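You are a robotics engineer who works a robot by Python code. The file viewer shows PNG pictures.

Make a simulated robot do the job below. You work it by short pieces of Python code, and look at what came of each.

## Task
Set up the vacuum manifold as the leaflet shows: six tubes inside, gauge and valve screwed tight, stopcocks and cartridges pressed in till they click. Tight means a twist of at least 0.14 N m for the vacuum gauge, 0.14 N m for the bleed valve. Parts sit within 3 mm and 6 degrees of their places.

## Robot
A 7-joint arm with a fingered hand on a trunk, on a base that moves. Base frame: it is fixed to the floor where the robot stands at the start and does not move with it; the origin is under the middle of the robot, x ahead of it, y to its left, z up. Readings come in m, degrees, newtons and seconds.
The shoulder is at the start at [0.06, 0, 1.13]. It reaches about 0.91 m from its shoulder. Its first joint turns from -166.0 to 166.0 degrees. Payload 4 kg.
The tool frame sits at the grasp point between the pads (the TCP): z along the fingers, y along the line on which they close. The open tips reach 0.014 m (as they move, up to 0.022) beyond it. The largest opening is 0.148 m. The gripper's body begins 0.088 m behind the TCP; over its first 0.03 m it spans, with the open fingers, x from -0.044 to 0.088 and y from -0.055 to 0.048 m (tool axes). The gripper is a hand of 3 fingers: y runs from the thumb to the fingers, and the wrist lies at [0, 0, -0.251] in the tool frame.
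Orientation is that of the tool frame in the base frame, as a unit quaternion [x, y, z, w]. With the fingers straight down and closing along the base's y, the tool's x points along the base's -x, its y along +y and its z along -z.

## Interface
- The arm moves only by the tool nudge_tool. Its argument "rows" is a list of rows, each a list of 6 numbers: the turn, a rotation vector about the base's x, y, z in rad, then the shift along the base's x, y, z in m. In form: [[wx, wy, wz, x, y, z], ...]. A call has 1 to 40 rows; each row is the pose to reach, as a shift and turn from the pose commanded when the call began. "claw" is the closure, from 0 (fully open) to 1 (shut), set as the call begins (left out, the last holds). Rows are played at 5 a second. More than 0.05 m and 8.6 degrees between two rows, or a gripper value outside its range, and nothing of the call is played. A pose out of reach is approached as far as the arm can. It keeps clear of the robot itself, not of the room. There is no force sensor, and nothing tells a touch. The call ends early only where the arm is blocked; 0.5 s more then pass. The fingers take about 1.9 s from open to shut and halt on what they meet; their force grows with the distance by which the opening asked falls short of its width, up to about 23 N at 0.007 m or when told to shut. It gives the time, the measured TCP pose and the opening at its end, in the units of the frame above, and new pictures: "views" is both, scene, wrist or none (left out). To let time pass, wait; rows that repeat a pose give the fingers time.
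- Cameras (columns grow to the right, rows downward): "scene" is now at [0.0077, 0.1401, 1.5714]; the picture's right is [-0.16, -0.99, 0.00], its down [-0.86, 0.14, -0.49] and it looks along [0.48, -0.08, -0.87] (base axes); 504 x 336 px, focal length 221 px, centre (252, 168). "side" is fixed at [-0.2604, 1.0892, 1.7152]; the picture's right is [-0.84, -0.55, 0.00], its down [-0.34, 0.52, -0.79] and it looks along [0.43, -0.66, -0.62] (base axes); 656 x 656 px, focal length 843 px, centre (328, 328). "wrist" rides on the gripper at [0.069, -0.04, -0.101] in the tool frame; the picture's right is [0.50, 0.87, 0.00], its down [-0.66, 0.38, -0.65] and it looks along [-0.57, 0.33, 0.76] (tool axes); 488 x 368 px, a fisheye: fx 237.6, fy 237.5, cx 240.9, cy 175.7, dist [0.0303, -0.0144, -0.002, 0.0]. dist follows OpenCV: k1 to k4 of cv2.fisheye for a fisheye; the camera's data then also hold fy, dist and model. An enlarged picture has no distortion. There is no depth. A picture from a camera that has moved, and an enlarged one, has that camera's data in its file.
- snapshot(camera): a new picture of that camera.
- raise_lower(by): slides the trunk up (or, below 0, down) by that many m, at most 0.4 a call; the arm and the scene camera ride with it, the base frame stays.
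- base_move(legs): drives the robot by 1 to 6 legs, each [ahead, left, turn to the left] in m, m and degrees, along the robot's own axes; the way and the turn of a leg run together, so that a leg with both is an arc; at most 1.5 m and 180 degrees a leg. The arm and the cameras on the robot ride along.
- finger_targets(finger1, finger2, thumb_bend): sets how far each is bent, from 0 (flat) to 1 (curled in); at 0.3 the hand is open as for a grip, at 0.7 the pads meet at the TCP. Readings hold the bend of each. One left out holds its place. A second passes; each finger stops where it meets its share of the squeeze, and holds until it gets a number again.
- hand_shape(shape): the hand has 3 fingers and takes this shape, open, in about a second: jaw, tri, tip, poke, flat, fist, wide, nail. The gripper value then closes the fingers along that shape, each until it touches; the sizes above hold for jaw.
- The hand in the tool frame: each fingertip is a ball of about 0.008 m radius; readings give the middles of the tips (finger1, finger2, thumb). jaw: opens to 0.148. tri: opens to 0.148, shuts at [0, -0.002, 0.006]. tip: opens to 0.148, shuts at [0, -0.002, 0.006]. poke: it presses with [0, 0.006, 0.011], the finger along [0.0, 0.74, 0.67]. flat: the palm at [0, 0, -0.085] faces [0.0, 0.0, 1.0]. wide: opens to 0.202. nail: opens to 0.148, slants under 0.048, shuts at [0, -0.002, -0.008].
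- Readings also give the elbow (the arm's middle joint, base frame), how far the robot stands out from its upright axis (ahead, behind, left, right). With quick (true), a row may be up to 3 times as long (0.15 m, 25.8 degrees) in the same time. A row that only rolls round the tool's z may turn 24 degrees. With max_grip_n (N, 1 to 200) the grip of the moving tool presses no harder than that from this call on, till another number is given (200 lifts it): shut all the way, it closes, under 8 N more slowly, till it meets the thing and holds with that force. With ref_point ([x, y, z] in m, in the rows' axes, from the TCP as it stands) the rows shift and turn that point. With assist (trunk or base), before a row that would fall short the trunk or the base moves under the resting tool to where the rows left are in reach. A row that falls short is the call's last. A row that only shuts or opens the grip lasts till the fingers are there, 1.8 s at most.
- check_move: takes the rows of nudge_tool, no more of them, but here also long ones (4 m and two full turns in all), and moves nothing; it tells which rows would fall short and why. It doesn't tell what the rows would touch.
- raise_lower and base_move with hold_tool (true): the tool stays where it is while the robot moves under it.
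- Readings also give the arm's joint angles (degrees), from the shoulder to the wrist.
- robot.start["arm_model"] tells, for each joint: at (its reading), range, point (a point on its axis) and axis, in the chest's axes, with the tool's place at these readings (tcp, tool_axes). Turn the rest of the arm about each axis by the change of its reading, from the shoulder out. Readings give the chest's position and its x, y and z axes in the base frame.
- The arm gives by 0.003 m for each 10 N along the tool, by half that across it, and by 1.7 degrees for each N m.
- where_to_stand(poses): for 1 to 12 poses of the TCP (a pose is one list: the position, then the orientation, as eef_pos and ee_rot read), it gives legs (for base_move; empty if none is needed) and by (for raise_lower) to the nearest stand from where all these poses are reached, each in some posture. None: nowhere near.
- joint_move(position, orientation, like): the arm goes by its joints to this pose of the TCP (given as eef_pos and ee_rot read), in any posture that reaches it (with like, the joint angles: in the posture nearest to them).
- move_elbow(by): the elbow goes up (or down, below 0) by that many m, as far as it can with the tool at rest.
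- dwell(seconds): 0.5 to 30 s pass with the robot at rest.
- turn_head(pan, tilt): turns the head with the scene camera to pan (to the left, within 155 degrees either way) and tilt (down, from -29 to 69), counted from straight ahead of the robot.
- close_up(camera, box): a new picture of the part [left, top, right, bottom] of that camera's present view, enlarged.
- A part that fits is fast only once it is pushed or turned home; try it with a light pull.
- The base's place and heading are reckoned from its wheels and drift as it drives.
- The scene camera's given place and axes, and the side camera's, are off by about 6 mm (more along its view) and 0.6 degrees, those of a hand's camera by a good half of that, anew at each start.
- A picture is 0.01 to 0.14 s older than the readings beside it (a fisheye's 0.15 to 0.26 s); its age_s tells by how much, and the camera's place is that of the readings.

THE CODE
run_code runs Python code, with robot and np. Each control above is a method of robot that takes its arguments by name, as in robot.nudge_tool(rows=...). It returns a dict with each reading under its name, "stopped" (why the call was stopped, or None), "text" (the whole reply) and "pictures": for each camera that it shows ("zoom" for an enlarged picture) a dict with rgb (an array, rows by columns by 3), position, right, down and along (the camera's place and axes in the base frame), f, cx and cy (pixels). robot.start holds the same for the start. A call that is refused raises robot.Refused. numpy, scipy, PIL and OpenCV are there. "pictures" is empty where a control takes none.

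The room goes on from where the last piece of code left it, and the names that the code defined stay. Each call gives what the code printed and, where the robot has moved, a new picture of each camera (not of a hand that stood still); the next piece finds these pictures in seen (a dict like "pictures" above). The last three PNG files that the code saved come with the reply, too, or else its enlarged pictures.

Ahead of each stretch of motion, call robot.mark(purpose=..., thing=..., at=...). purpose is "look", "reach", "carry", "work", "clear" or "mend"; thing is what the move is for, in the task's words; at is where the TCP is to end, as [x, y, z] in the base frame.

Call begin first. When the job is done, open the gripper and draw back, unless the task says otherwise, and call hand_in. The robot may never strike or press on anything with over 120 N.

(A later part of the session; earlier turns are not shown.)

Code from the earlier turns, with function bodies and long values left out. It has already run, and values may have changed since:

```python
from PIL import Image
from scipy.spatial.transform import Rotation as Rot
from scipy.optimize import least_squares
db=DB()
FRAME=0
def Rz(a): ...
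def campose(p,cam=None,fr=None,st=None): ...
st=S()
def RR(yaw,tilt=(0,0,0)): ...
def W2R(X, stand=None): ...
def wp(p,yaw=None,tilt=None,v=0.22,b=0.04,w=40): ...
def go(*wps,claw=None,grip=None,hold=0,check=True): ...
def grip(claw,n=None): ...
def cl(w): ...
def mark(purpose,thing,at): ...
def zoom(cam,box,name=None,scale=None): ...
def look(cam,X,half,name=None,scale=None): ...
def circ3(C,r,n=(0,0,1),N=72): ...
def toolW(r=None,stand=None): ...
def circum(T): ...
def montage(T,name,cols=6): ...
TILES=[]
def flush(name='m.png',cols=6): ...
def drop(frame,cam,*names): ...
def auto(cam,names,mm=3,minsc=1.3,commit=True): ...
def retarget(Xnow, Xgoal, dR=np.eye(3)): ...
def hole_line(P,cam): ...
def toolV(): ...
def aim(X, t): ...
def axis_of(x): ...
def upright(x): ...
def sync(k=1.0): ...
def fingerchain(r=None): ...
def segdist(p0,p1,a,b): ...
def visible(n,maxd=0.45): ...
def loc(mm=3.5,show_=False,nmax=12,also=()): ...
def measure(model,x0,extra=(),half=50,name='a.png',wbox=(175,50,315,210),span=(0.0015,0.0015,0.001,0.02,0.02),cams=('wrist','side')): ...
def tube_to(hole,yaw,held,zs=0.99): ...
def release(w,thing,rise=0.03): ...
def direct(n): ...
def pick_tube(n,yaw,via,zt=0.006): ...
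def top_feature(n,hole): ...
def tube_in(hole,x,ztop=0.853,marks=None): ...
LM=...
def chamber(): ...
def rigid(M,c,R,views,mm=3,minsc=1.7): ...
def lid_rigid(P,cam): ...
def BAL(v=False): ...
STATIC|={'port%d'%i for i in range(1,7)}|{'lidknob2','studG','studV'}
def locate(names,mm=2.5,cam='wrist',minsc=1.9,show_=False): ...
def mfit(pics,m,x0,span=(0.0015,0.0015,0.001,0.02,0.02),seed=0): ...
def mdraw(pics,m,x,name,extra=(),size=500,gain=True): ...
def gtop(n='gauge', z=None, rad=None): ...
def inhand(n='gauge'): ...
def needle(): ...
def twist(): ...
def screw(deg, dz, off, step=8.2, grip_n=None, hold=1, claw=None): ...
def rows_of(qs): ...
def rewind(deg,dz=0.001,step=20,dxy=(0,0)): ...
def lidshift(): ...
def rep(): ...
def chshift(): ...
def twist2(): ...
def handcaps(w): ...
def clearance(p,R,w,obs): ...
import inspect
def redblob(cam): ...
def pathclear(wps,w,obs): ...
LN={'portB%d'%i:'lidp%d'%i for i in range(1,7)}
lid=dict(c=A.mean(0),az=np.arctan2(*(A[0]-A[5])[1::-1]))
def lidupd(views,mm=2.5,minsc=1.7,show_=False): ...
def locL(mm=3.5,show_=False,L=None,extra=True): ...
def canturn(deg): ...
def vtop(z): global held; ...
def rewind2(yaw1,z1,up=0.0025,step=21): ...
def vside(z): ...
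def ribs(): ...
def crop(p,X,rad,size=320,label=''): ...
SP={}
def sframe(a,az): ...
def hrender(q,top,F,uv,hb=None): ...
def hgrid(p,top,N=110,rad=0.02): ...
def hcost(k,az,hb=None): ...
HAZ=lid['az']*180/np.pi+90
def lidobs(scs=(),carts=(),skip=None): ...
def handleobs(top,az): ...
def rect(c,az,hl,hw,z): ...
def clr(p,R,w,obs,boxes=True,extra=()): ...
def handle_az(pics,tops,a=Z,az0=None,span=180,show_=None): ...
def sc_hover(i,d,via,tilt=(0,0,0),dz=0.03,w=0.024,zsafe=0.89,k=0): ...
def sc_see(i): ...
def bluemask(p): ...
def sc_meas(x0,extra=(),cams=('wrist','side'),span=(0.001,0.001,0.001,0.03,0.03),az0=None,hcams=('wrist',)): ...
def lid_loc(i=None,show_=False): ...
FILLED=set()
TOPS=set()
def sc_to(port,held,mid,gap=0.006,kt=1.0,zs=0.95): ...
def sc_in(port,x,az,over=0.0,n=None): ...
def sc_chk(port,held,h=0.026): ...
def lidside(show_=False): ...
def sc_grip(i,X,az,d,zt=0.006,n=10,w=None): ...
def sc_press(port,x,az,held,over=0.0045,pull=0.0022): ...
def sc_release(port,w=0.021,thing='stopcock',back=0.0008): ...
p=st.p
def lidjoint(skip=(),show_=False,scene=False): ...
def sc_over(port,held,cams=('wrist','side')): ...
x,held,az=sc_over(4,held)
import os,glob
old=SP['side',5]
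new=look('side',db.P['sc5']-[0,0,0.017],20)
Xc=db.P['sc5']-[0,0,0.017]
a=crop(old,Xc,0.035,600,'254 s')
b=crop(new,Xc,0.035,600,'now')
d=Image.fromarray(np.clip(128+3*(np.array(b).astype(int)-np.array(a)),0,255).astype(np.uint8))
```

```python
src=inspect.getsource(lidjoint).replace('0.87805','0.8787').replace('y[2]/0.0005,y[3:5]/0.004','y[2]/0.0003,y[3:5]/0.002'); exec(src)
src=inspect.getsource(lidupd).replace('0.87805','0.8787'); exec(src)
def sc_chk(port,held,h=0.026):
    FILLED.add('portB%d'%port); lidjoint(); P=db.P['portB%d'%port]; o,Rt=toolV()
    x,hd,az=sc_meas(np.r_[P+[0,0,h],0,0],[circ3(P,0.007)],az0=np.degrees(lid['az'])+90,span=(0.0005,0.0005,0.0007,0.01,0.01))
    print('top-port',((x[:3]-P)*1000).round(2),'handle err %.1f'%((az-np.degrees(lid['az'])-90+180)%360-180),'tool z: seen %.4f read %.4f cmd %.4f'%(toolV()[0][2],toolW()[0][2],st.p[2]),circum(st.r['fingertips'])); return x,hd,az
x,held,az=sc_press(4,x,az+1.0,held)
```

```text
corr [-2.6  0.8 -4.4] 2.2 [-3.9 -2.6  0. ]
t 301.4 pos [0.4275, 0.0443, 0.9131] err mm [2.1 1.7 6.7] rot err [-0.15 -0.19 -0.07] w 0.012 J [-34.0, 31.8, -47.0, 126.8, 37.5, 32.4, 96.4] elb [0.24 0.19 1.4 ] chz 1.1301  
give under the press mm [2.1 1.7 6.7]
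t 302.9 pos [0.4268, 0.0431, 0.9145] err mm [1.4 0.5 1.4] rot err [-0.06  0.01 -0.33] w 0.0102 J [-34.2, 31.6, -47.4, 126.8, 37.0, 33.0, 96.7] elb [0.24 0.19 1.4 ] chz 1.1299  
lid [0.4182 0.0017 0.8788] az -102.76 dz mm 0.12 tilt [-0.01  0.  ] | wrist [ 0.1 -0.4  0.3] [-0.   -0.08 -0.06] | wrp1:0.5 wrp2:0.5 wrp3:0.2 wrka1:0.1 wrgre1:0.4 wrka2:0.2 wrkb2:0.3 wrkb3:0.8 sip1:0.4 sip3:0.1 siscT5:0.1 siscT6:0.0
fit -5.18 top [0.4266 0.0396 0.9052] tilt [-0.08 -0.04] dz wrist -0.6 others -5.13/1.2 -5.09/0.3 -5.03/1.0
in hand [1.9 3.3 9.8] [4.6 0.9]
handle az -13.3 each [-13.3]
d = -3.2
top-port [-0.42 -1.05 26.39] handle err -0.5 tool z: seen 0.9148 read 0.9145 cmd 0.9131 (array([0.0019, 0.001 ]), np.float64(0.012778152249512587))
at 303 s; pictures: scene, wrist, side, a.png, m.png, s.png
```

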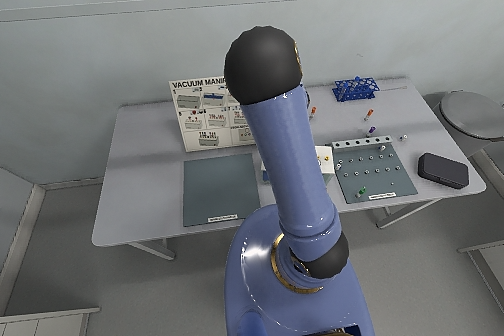

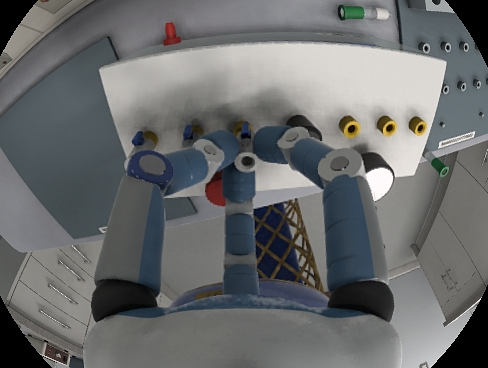

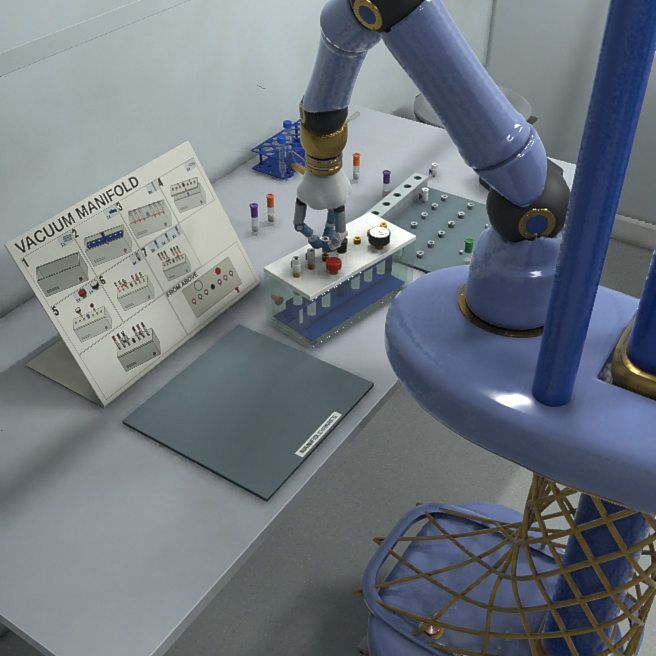

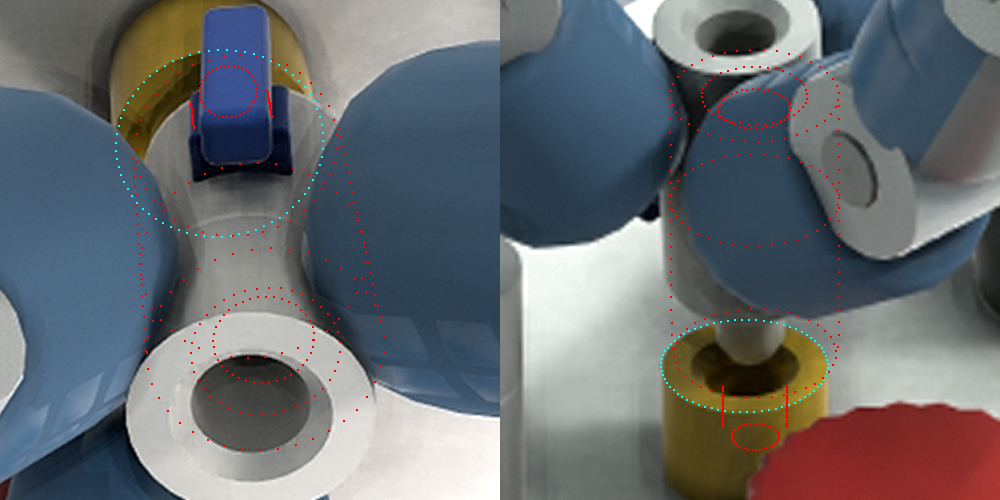

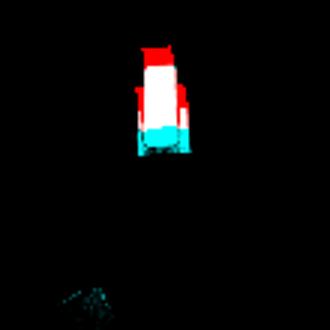

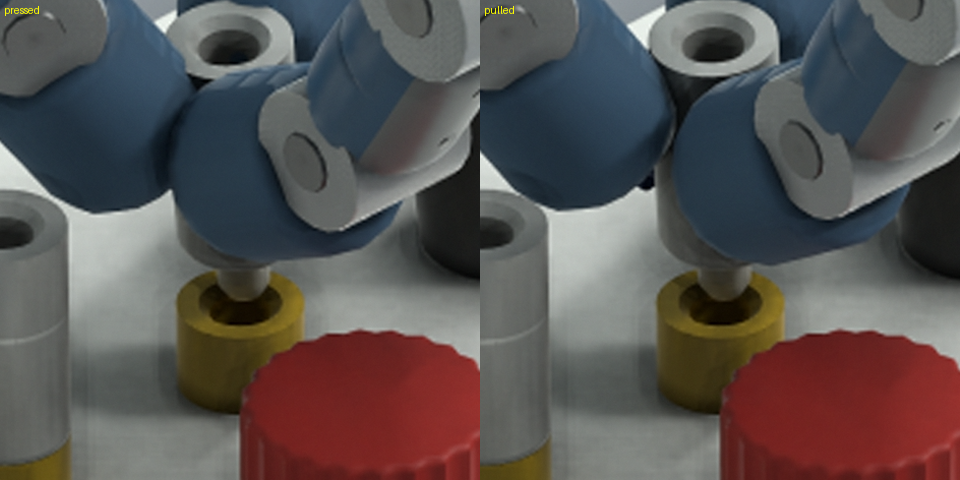

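```python
FILLED.discard('portB4'); P=db.P['portB4']; o,Rt=toolV()
SB=(195,110,295,200)
x,held,az=sc_meas(np.r_[P+[0.001,0,0.0335],0.02,0],[circ3(P,0.003),circ3(P,0.0044),circ3(P,0.007)],az0=-13,span=(0.0015,0.0015,0.001,0.04,0.04))
print('tip-port',((x[:3]-axis_of(x)*0.034-P)*1000).round(2),'top-port',((x[:3]-P)*1000).round(2),np.degrees(st.tilt))
crop(look('side',P,14),P,0.012,700).save('s.png')
```

```text
fit -7.34 top [0.4277 0.0406 0.9126] tilt [-0.15  3.47] dz wrist -0.2 others -7.33/0.0 -7.32/0.1 -6.96/0.2
in hand [2.5 1.9 2.5] [ 2.  -1.5]
handle az -12.2 each [-12.2]
d = -4.2
tip-port [ 0.75 -2.05 -0.2 ] top-port [ 0.67  0.01 33.74] [-3.8962 -2.5594  0.    ]
at 303 s; pictures: a.png, m.png, s.png
```

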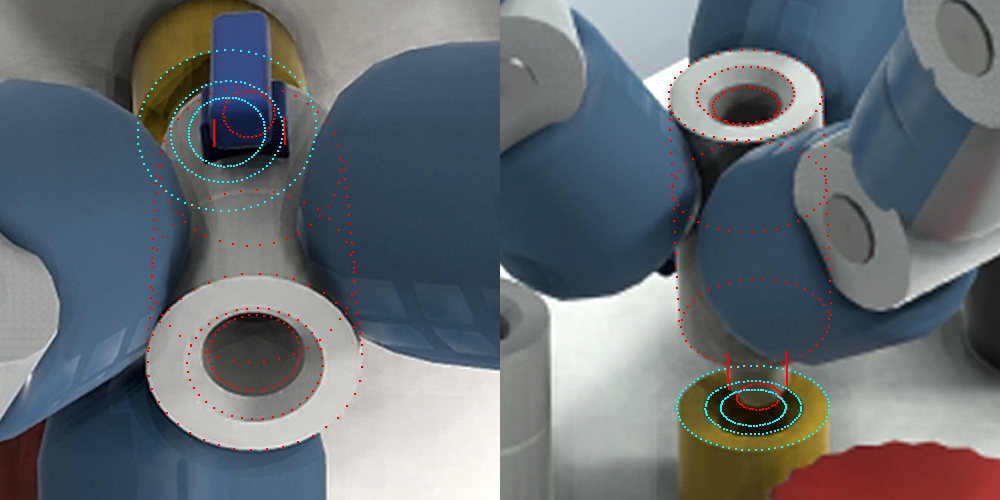

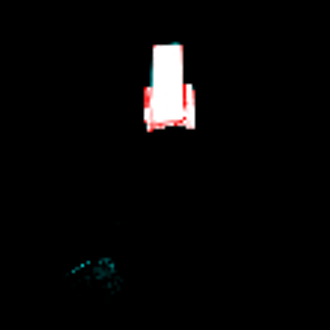

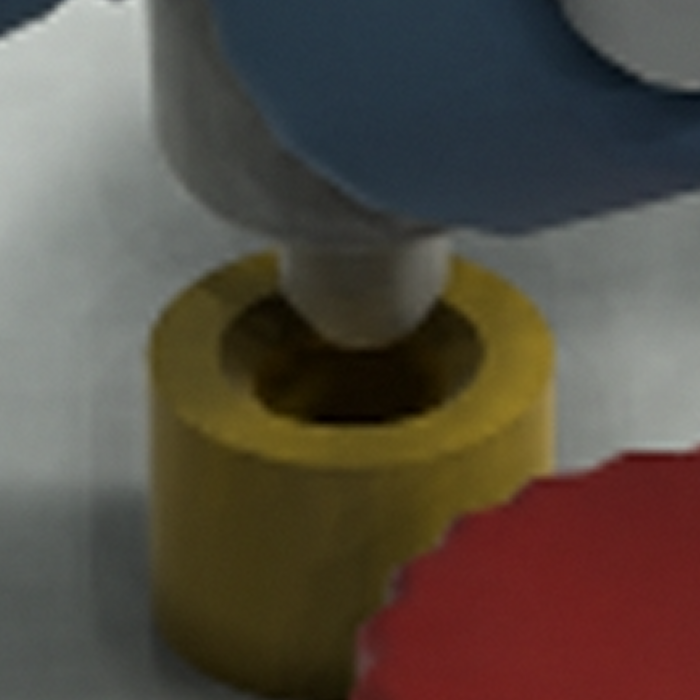

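```python
mark('mend','stopcock',st.p)
tip=x[:3]-axis_of(x)*0.034; e=np.array(st.r['eef_pos'])-st.p; print(e)
pn,y,tl=retarget(tip,P+[0,0,0.003],upright(x)); pn[2]+=e[2]*0.7; print((pn-st.p)*1000,y-st.yaw,np.degrees(tl))
go(wp(st.p+[0,0,0.003],v=0.015,b=0.001),wp(pn,y,tl,v=0.015,w=6),claw=1.0,grip=10,hold=2)
x,held,az=sc_over(4,held)
print([(w,clr(P+[0,0,0.026+0.001],RR(st.yaw,st.tilt),w,lidobs([5,6],skip=4))) for w in (0.009,0.02)])
```

```text
[0.0014 0.0005 0.0014]
[-0.6612 -0.1255  4.4304] -0.0732538143115562 [-0.4344 -2.437   0.    ]
t 304.2 pos [0.426, 0.0425, 0.9175] err mm [ 1.3  0.1 -0. ] rot err [-0.24 -0.01 -0.21] w 0.0102 J [-30.6, 30.4, -45.7, 126.3, 38.5, 34.9, 93.5] elb [0.24 0.18 1.41] chz 1.1299  
lid [0.4182 0.0015 0.8787] az -102.78 dz mm 0.04 tilt [-0.02  0.01] | wrist [-0.6 -0.5  0.1] [-0.05  0.03  0.06] | wrp1:0.2 wrp2:0.3 wrp3:0.9 wrka1:0.4 wrgre1:0.6 wrkb2:0.5 wrkb3:0.4 sip1:0.6 sip3:0.3 sip4:0.5 siK:1.2 siscT5:0.6 siscT6:0.3
fit -6.58 top [0.4281 0.0398 0.915 ] tilt [ 0.55 -1.14] dz wrist 0.7 others -6.47/0.6 -6.41/0.6 -5.86/1.2
in hand [3.2 1.9 2.6] [ 3.4 -0.9]
handle az -15.3 each [-15.3]
d = -1.2
tip-port [ 0.65 -0.05  2.26] top-port [ 0.98 -0.72 36.26] handle err -2.5
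[(0.009, (np.float64(0.0022988489289018903), 'valve')), (0.02, (np.float64(-8.038879423904154e-05), 'valve'))]
at 304 s; pictures: scene, wrist, side, a.png, m.png
```

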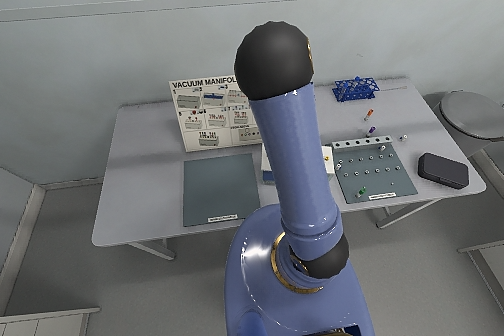

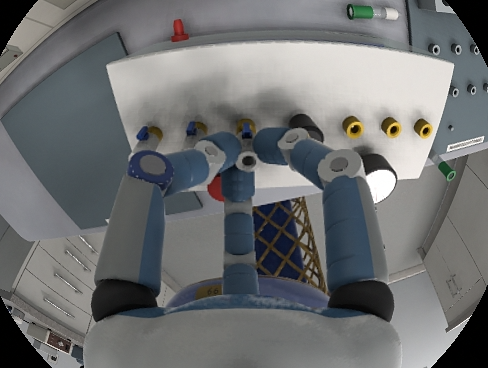

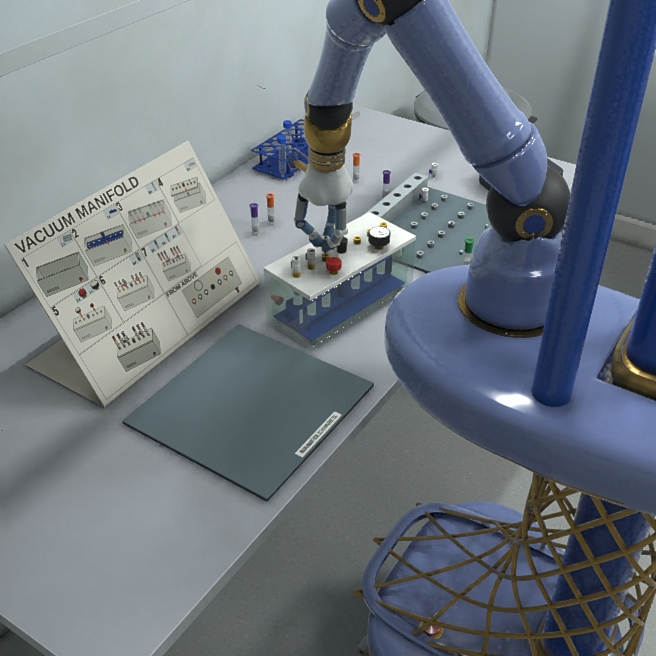

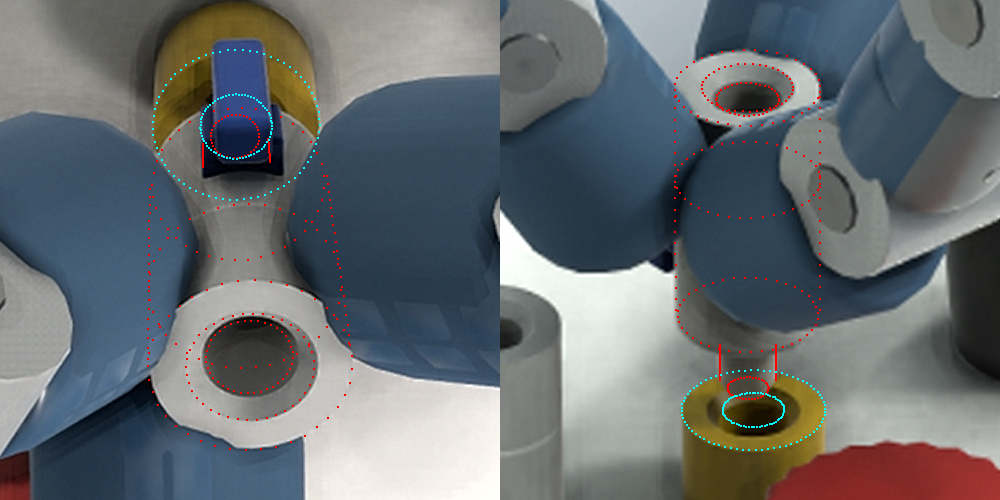

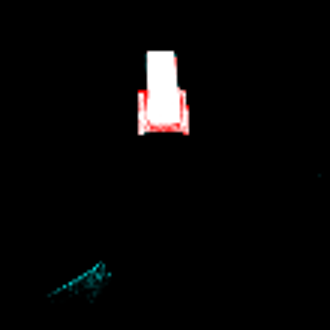

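```python
def sc_enter(port,x,az,held,depth=0.0065,kt=1.0):
    P=db.P['portB%d'%port]; e=(az-np.degrees(lid['az'])-90+180)%360-180; tip=x[:3]-axis_of(x)*0.034; xx=x.copy(); xx[3:5]*=kt
    pn,y,tl=retarget(tip,P+[0,0,0.0015],Rz(np.radians(-e))@upright(xx)); print('corr',((pn-st.p)*1000).round(1),round(y-st.yaw,1),np.degrees(tl).round(1))
    go(wp(pn,y,tl,v=0.02,w=6,b=0.0005),wp(pn-[0,0,0.0015+depth],v=0.015),hold=2)
    lidjoint(skip=['portB%d'%port]); P=db.P['portB%d'%port]; o,Rt=toolV()
    x,h,az=sc_meas(np.r_[o+Rt@held['top'],(Rt@held['ax'])[:2]*0.5],[circ3(P,0.007)],az0=st.yaw+held['daz'],span=(0.001,0.001,0.0015,0.025,0.025))
    print('tip-port',((x[:3]-axis_of(x)*0.034-P)*1000).round(2),'top-port',((x[:3]-P)*1000).round(2),'handle err %.1f'%((az-np.degrees(lid['az'])-90+180)%360-180)); return x,h,az
x,held,az=sc_enter(4,x,az+1.0,held,kt=0.6)
```

```text
corr [-0.9  0.4 -0.8] 1.6 [-1.  -2.8  0. ]
t 305.7 pos [0.426, 0.0431, 0.9085] err mm [ 2.3  0.2 -0.2] rot err [-0.22  0.34  0.08] w 0.0092 J [-29.5, 31.2, -44.0, 126.7, 39.4, 33.2, 91.2] elb [0.24 0.18 1.4 ] chz 1.1299  
lid [0.4182 0.0017 0.8789] az -102.77 dz mm 0.19 tilt [-0. -0.] | wrist [-0.   0.4  0.3] [-0.06 -0.07  0.01] | wrp1:0.4 wrp2:0.2 wrp3:0.5 wrka1:0.3 wrgre1:0.3 wrka2:0.4 wrkb2:0.5 wrkb3:0.4 sip1:0.4 sip3:0.1 siscT5:0.2 siscT6:0.1
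fit -6.48 top [0.4269 0.04   0.906 ] tilt [-0.14  0.26] dz wrist 0.5 others -6.45/0.2 -6.45/0.2 -6.44/0.2
in hand [3.3 1.8 2.6] [ 2.3 -1. ]
handle az -9.8 each [-9.8]
d = -5.2
tip-port [ 0.02 -0.85 -6.92] top-port [-0.06 -0.7  27.08] handle err 3.0
at 306 s; pictures: scene, wrist, side, a.png, m.png
```

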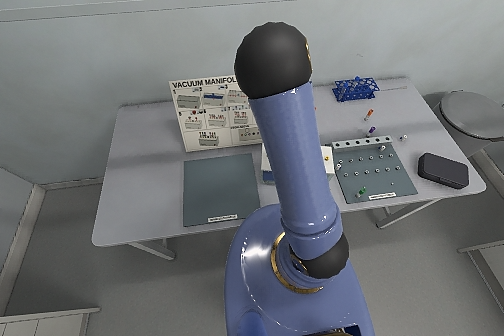

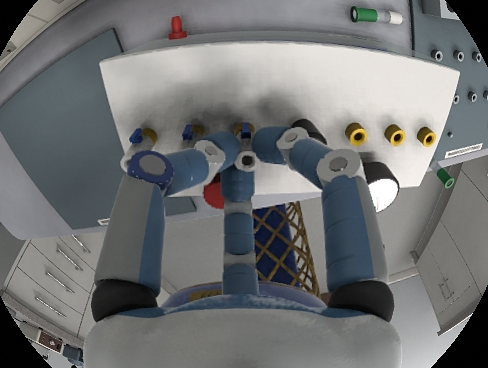

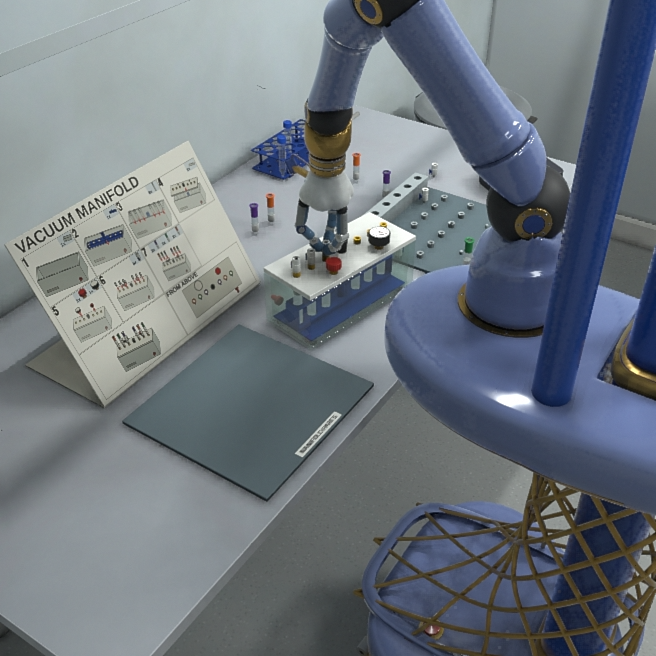

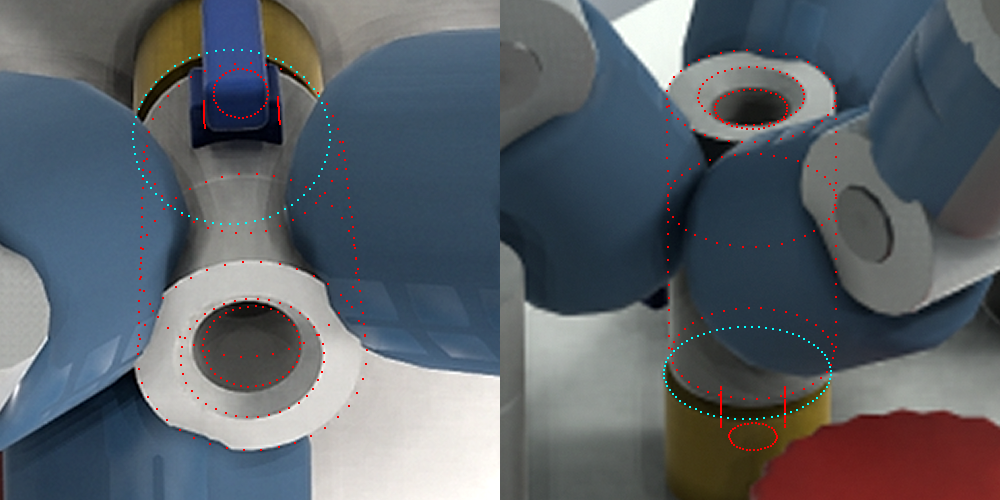

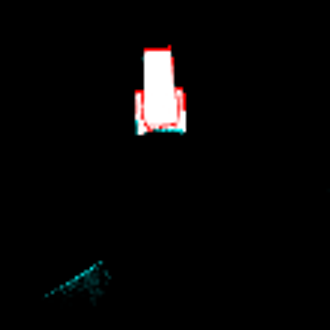

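```python
def sc_home(port,x,az,held,over=0.0042,pull=0.0022,ke=0.7):
    P=db.P['portB%d'%port]; e=(az-np.degrees(lid['az'])-90+180)%360-180; d=x[:3]-P; short=d[2]-0.026
    pn,y,tl=retarget(x[:3],P+[0.4*d[0],0.4*d[1],0.026],Rz(np.radians(-e*ke if abs(e)>1.2 else 0))); mark('work','stopcock',pn)
    go(wp(pn+[0,0,short*0.5],y,tl,v=0.008,w=8,b=0.0003),wp(pn-[0,0,over],v=0.009),hold=1,claw=1.0,grip=22)
    T=[crop(look('side',P+[0,0,0.008],20),P+[0,0,0.008],0.026,480,'pressed'),crop(zoom('wrist',SB),P+[0,0,0.008],0.026,480,'pressed')]; e=np.array(st.r['eef_pos'])-st.p; print('give under the press mm',(e*1000).round(1))
    go(wp(st.p+[0,0,over+pull],v=0.012),hold=2,claw=1.0,grip=1.5)
    r=sc_chk(port,held); T+=[crop(look('side',P+[0,0,0.008],20),P+[0,0,0.008],0.026,480,'pulled'),crop(zoom('wrist',SB),P+[0,0,0.008],0.026,480,'pulled')]; montage([T[0],T[2],T[1],T[3]],'s.png',2); return r
x,held,az=sc_home(4,x,az,held)
```

```text
t 307.0 pos [0.4256, 0.0431, 0.9054] err mm [ 1.7 -0.2  2. ] rot err [-0.19 -0.29  0.19] w 0.0107 J [-29.6, 31.4, -43.8, 127.3, 40.6, 32.1, 92.3] elb [0.24 0.18 1.4 ] chz 1.13  
give under the press mm [ 1.7 -0.2  2. ]
t 308.5 pos [0.4254, 0.0438, 0.9095] err mm [ 1.5  0.5 -0.3] rot err [-0.21  0.22  0.19] w 0.0092 J [-30.4, 31.1, -44.8, 127.0, 39.5, 33.3, 93.2] elb [0.24 0.18 1.4 ] chz 1.1299  
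lid [0.4184 0.0014 0.8787] az -102.78 dz mm -0.03 tilt [-0.02  0.  ] | wrist [ 0.8 -0.2 -0.1] [-0.06  0.05 -0.03] | wrp1:0.5 wrp2:0.4 wrp3:0.5 wrka1:0.5 wrgre1:0.8 wrkb2:0.6 sip1:0.3 sip3:0.3 siscT5:0.1 siscT6:0.2
fit -6.09 top [0.4267 0.0397 0.9055] tilt [-1.16 -1.45] dz wrist -0.8 others -6.08/0.2 -6.07/0.2 -5.98/0.2
in hand [4.2 2.1 4.4] [2.9 0.9]
handle az -7.8 each [-7.8]
d = -9.3
top-port [-0.53 -0.67 26.88] handle err 5.0 tool z: seen 0.9098 read 0.9095 cmd 0.9098 (array([0.0023, 0.0017]), np.float64(0.012834224279008441))
at 308 s; pictures: scene, wrist, side, a.png, m.png, s.png
```

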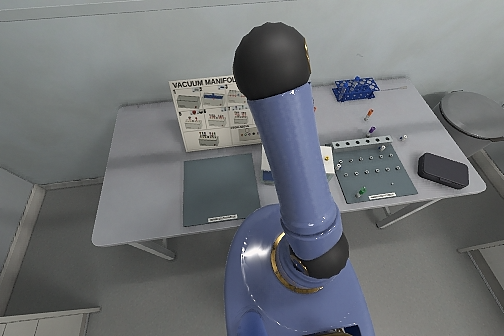

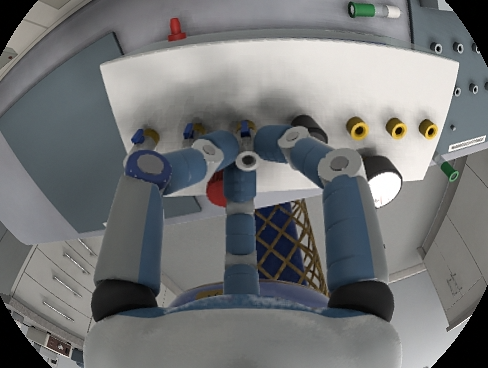

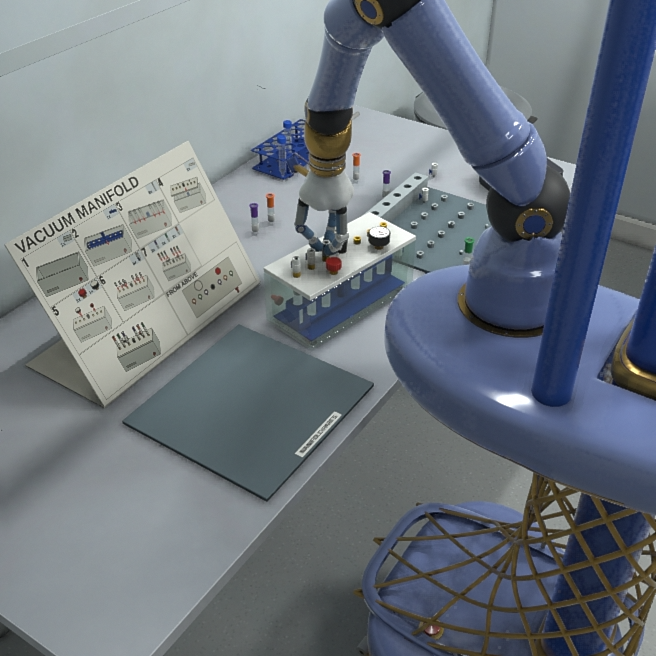

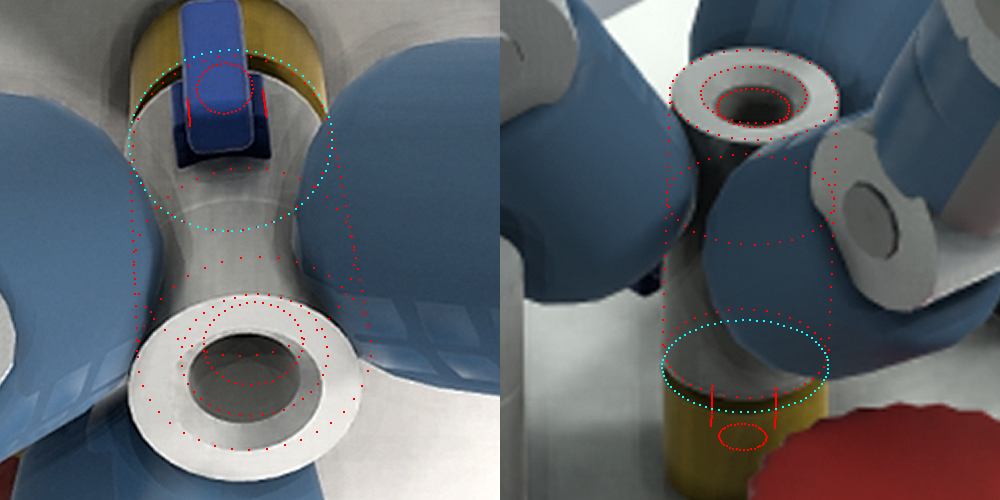

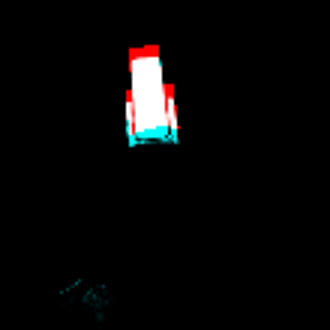

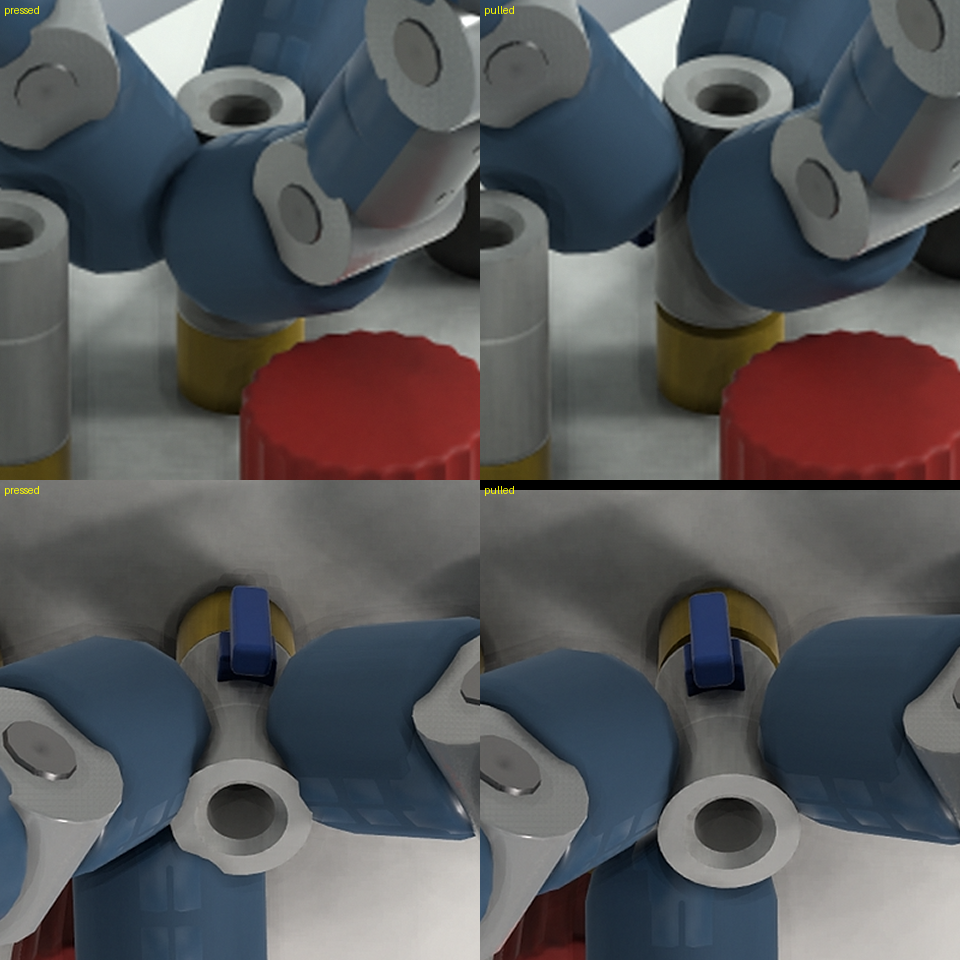

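```python
FILLED.discard('portB4'); P=db.P['portB4']; mark('mend','stopcock',W2R(P)+[0,0,0.033])
pn=W2R(P+[0,0,0.0265+0.0062]); 
go(wp(st.p-[0,0,0.0007],v=0.01),claw=cl(0.021),grip=200)
go(wp(pn,HAZ-210-5,[0,0,0],v=0.015,w=8),hold=2)
lidjoint(skip=['portB4']); P=db.P['portB4']
x,held,az=sc_meas(np.r_[P+[0,0,0.0268],0,0],[circ3(P,0.007)],az0=-10,span=(0.001,0.001,0.001,0.025,0.025))
print('tip-port',((x[:3]-axis_of(x)*0.034-P)*1000).round(2),'top-port',((x[:3]-P)*1000).round(2),'handle err %.1f'%((az-np.degrees(lid['az'])-90+180)%360-180))
```

```text
t 309.6 pos [0.4255, 0.0439, 0.9091] err mm [ 1.6  0.6 -0. ] rot err [-0.21  0.22  0.19] w 0.0207 J [-30.3, 31.1, -44.7, 127.0, 39.6, 33.3, 93.2] elb [0.24 0.18 1.41] chz 1.1299  
t 310.7 pos [0.4277, 0.0398, 0.9113] err mm [ 1.   0.1 -0.1] rot err [ 0.06 -0.15  0.07] w 0.0207 J [-29.7, 33.3, -46.2, 123.8, 39.4, 38.5, 93.5] elb [0.25 0.18 1.4 ] chz 1.1294  
lid [0.4183 0.0015 0.8788] az -102.75 dz mm 0.08 tilt [ 0.01 -0.  ] | wrist [-0.  -0.6  0.3] [-0.06  0.03 -0.01] | wrp1:0.2 wrp2:0.1 wrp3:0.5 wrka1:0.2 wrgre1:0.5 wrkb2:0.3 sip1:0.1 sip3:0.2 siscT5:0.3 siscT6:0.2
fit -8.32 top [0.4269 0.0406 0.906 ] tilt [ 0.01 -0.28] dz wrist 0.2 others -8.32/0.0 -8.32/0.0 -8.30/0.1
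in hand [-1.1  0.9  4.9] [0.3 0.2]
handle az -15.0 each [-15.]
d = -2.9
tip-port [-0.19  0.21 -6.8 ] top-port [-0.18  0.04 27.2 ] handle err -2.2
at 311 s; pictures: scene, wrist, side, a.png, m.png
```

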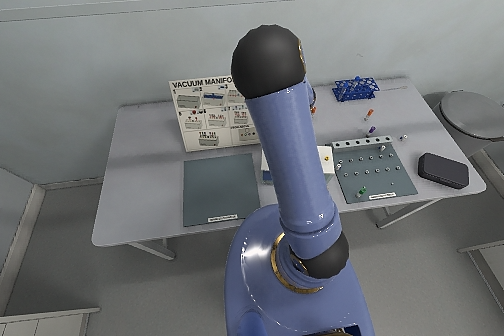

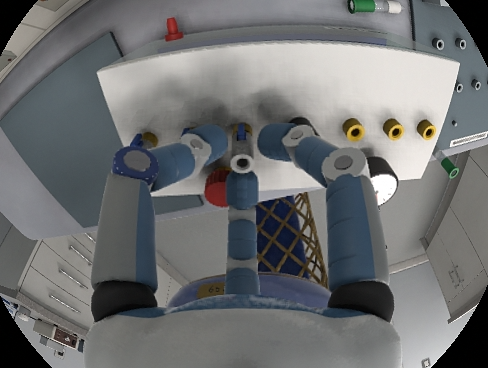

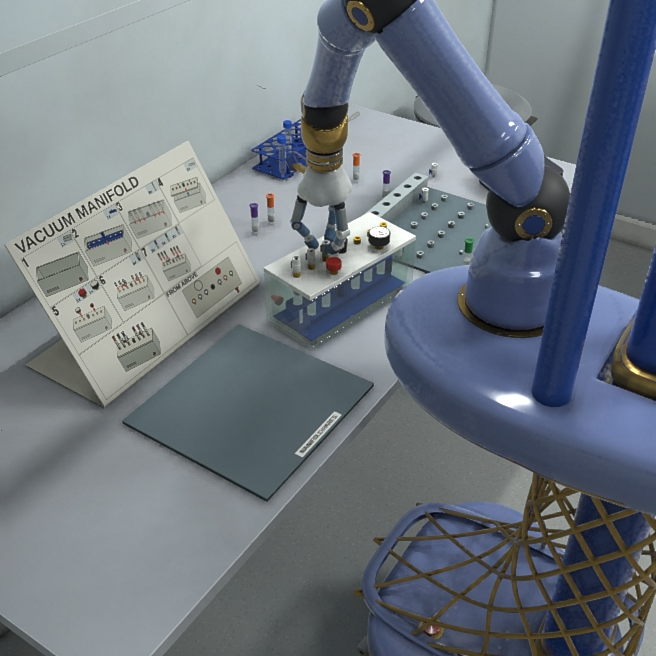

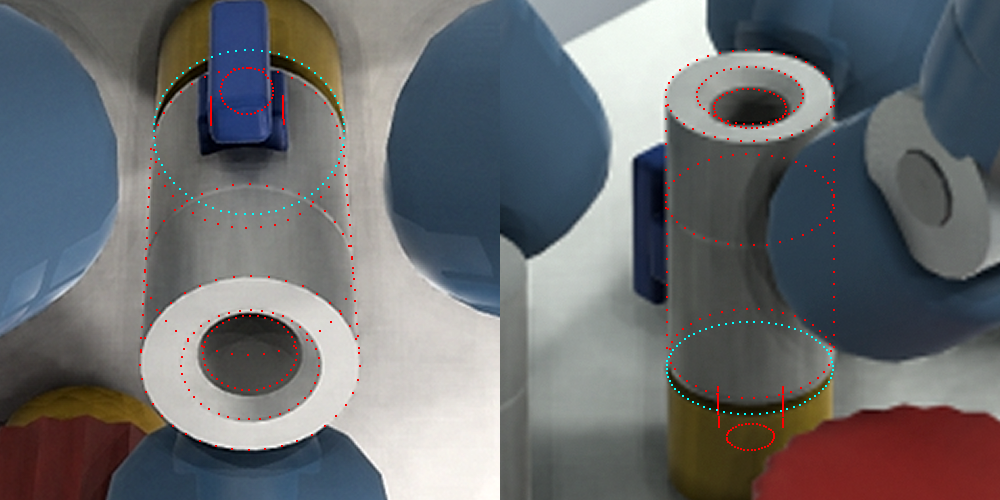

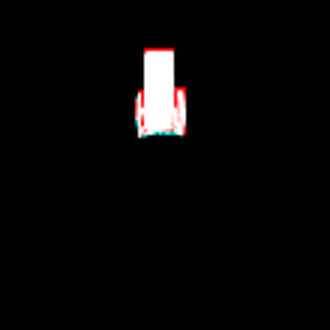

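```python
pn=aim(x[:3],[0,0,0.0064]); print((pn-st.p)*1000)
go(wp(pn,v=0.015)); grip(1.0,10); go(wp(st.p+[0,0,0.0095],v=0.025),hold=2)
held['top']=np.array([0.001,0.0005,0.0055]); x,held,az=sc_over(4,held)
```

```text
[-1.4457  0.244   1.506 ]
t 311.3 pos [0.4258, 0.0407, 0.9122] err mm [ 0.5  0.7 -0.7] rot err [-0.09 -0.21 -0.04] w 0.0207 J [-30.1, 32.9, -46.4, 124.2, 39.2, 38.5, 93.8] elb [0.25 0.18 1.4 ] chz 1.1294  
t 312.6 pos [0.4258, 0.0407, 0.9121] err mm [ 0.5  0.7 -0.8] rot err [ 0.06 -0.15  0.07] w 0.0112 J [-30.1, 32.9, -46.4, 124.1, 39.2, 38.5, 93.8] elb [0.25 0.18 1.4 ] chz 1.1294  
t 313.7 pos [0.4257, 0.0402, 0.9217] err mm [ 0.4  0.2 -0.7] rot err [ 0.06 -0.15  0.07] w 0.0112 J [-31.2, 31.8, -47.9, 123.9, 37.6, 39.7, 94.9] elb [0.24 0.18 1.4 ] chz 1.1294  
lid [0.4182 0.0016 0.8788] az -102.78 dz mm 0.08 tilt [-0.  0.] | wrist [-0.3 -0.4  0.2] [ 0.04 -0.08 -0.02] | wrp1:0.7 wrp2:0.2 wrp3:0.3 wrka1:0.2 wrgre1:0.6 wrkb2:0.3 sip1:0.6 sip3:0.3 sip4:0.2 siK:0.8 siscT5:0.4 siscT6:0.3
fit -6.06 top [0.4275 0.0396 0.917 ] tilt [ 2.3  -2.28] dz wrist 0.3 others -6.04/0.4 -6.04/0.4 -6.02/0.5
in hand [1.2 0.6 5.4] [ 3.4 -0.2]
handle az -11.0 each [-11.]
d = -6.9
tip-port [-0.91  0.33  4.33] top-port [ 0.45 -1.02 38.27] handle err 1.8
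at 314 s; pictures: scene, wrist, side, a.png, m.png
```

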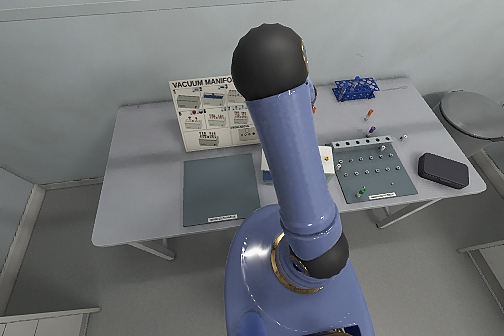

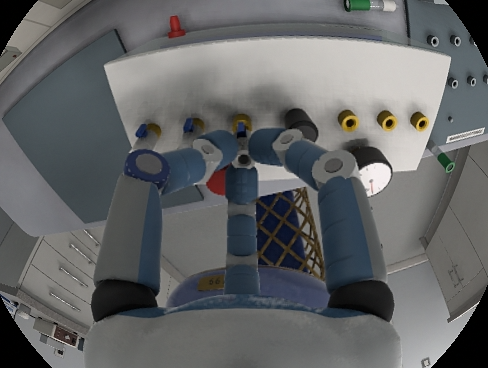

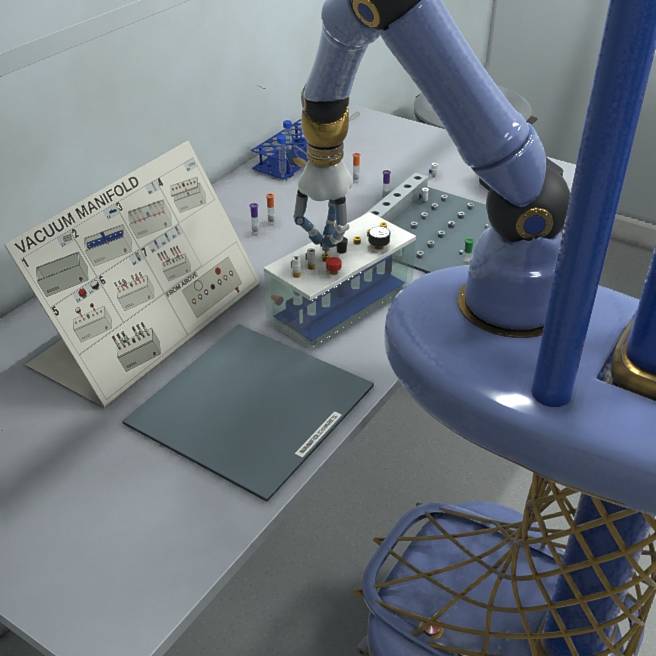

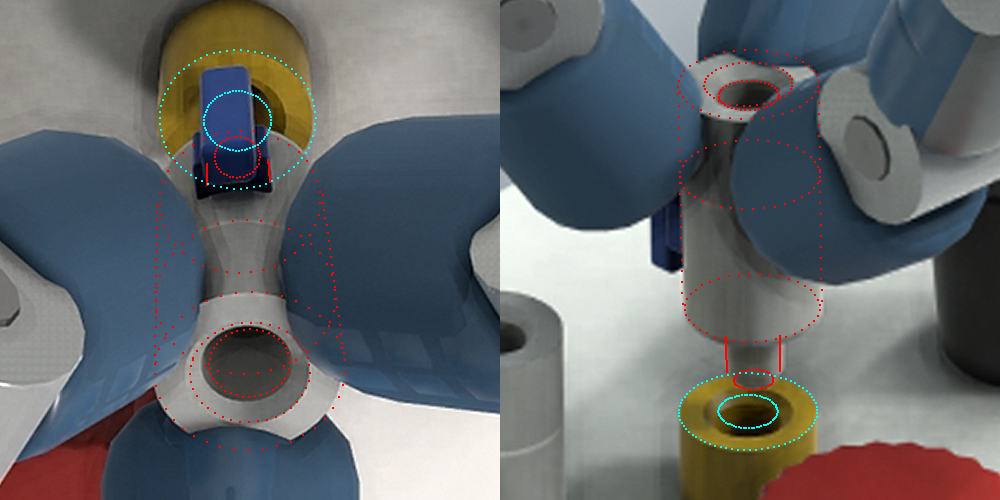

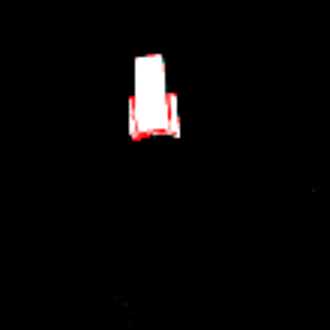

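```python
x[:2]+=[-0.0002,0]; x,held,az=sc_enter(4,x,az-1,held,kt=0.7)
```

```text
corr [ 0.   0.8 -2.8] -0.8 [-1.6 -1.6  0. ]
t 315.2 pos [0.4259, 0.0399, 0.9124] err mm [ 0.6 -0.9  0.9] rot err [ 0.04  0.28 -0.03] w 0.0113 J [-31.7, 32.5, -47.1, 125.4, 39.1, 36.1, 95.2] elb [0.25 0.19 1.4 ] chz 1.1294  
lid [0.4182 0.0017 0.8789] az -102.76 dz mm 0.19 tilt [-0.01  0.  ] | wrist [-0.1 -0.2  0.3] [0.01 0.01 0.05] | wrp1:0.4 wrp2:0.3 wrp3:0.4 wrka1:0.7 wrgre1:0.4 wrkb2:0.5 sip1:0.3 sip3:0.3 siscT5:0.3 siscT6:0.1
fit -5.91 top [0.4271 0.0397 0.9069] tilt [ 1.34 -1.43] dz wrist 0.8 others -5.89/0.4 -5.84/0.3 -5.78/0.4
in hand [1.3 0.6 5.4] [4.  0.1]
handle az -10.8 each [-10.8]
d = -7.9
tip-port [-0.68 -0.09 -5.96] top-port [ 0.12 -0.94 28.02] handle err 2.0
at 315 s; pictures: scene, wrist, side, a.png, m.png
```

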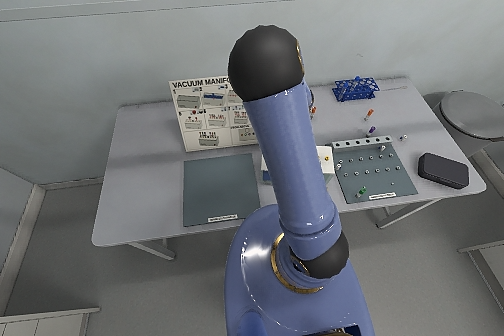

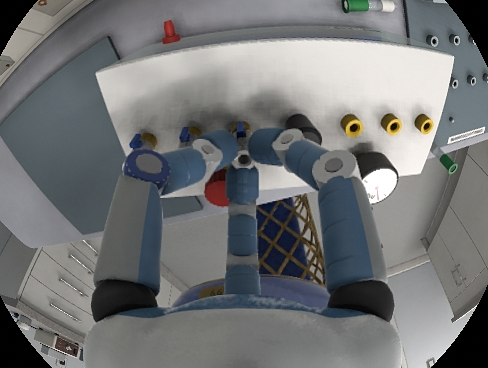

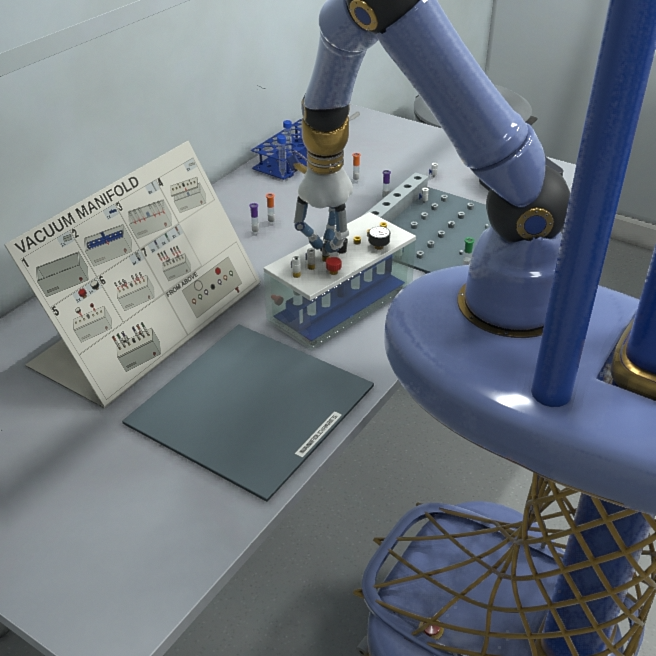

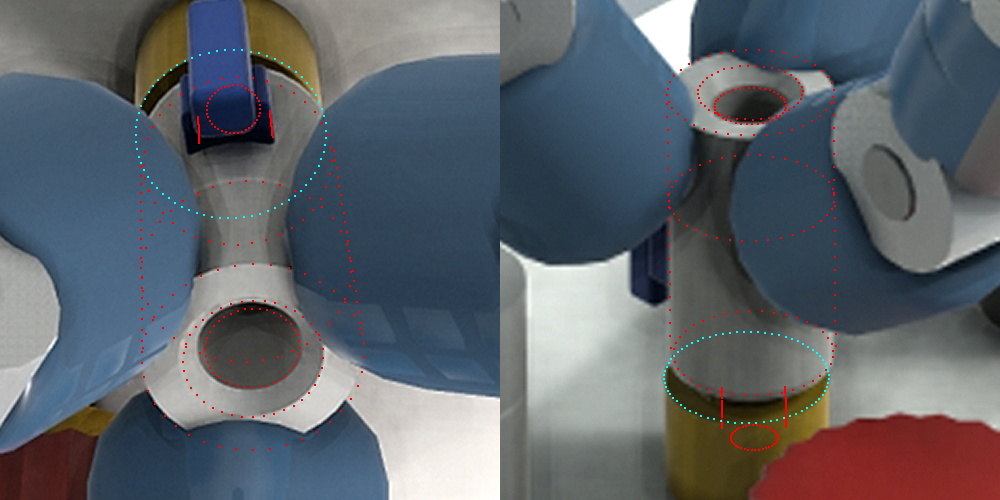

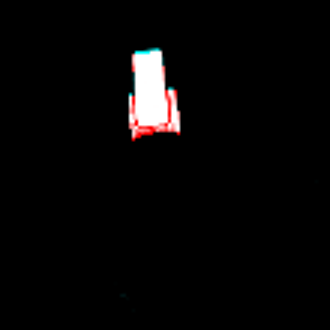

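```python
x,held,az=sc_home(4,x,az,held,over=0.006,pull=0.0018)
```

```text
t 316.8 pos [0.4267, 0.0422, 0.9078] err mm [1.4 0.9 4.3] rot err [ 0.03 -0.36 -0.17] w 0.0116 J [-31.5, 32.9, -46.5, 125.9, 40.6, 34.8, 95.7] elb [0.25 0.19 1.4 ] chz 1.1313  
give under the press mm [1.4 0.9 4.3]
t 318.2 pos [0.4254, 0.0421, 0.9114] err mm [0.1 0.8 0.1] rot err [ 0.02 -0.1  -0.02] w 0.0104 J [-32.0, 32.5, -47.1, 125.8, 39.8, 35.4, 96.2] elb [0.25 0.19 1.4 ] chz 1.13  
lid [0.4182 0.0016 0.8789] az -102.77 dz mm 0.16 tilt [-0.  0.] | wrist [ 0.2 -1.  -0. ] [-0.08  0.05  0.  ] | wrp1:0.3 wrp2:0.1 wrp3:0.7 wrka1:0.3 wrgre1:0.8 wrkb2:0.5 sip1:0.2 sip3:0.2 siscT5:0.1 siscT6:0.1
fit -6.56 top [0.427  0.0406 0.9049] tilt [ 0.61 -0.59] dz wrist 0.7 others -6.54/0.0 -6.53/0.2 -6.53/0.1
in hand [1.  0.9 5.9] [ 3.2 -0.3]
handle az -13.3 each [-13.3]
d = -6.8
top-port [-0.03  0.01 26.06] handle err -0.5 tool z: seen 0.9108 read 0.9114 cmd 0.9113 (array([-0.0001,  0.0006]), np.float64(0.01373873329139718))
at 318 s; pictures: scene, wrist, side, a.png, m.png, s.png
```

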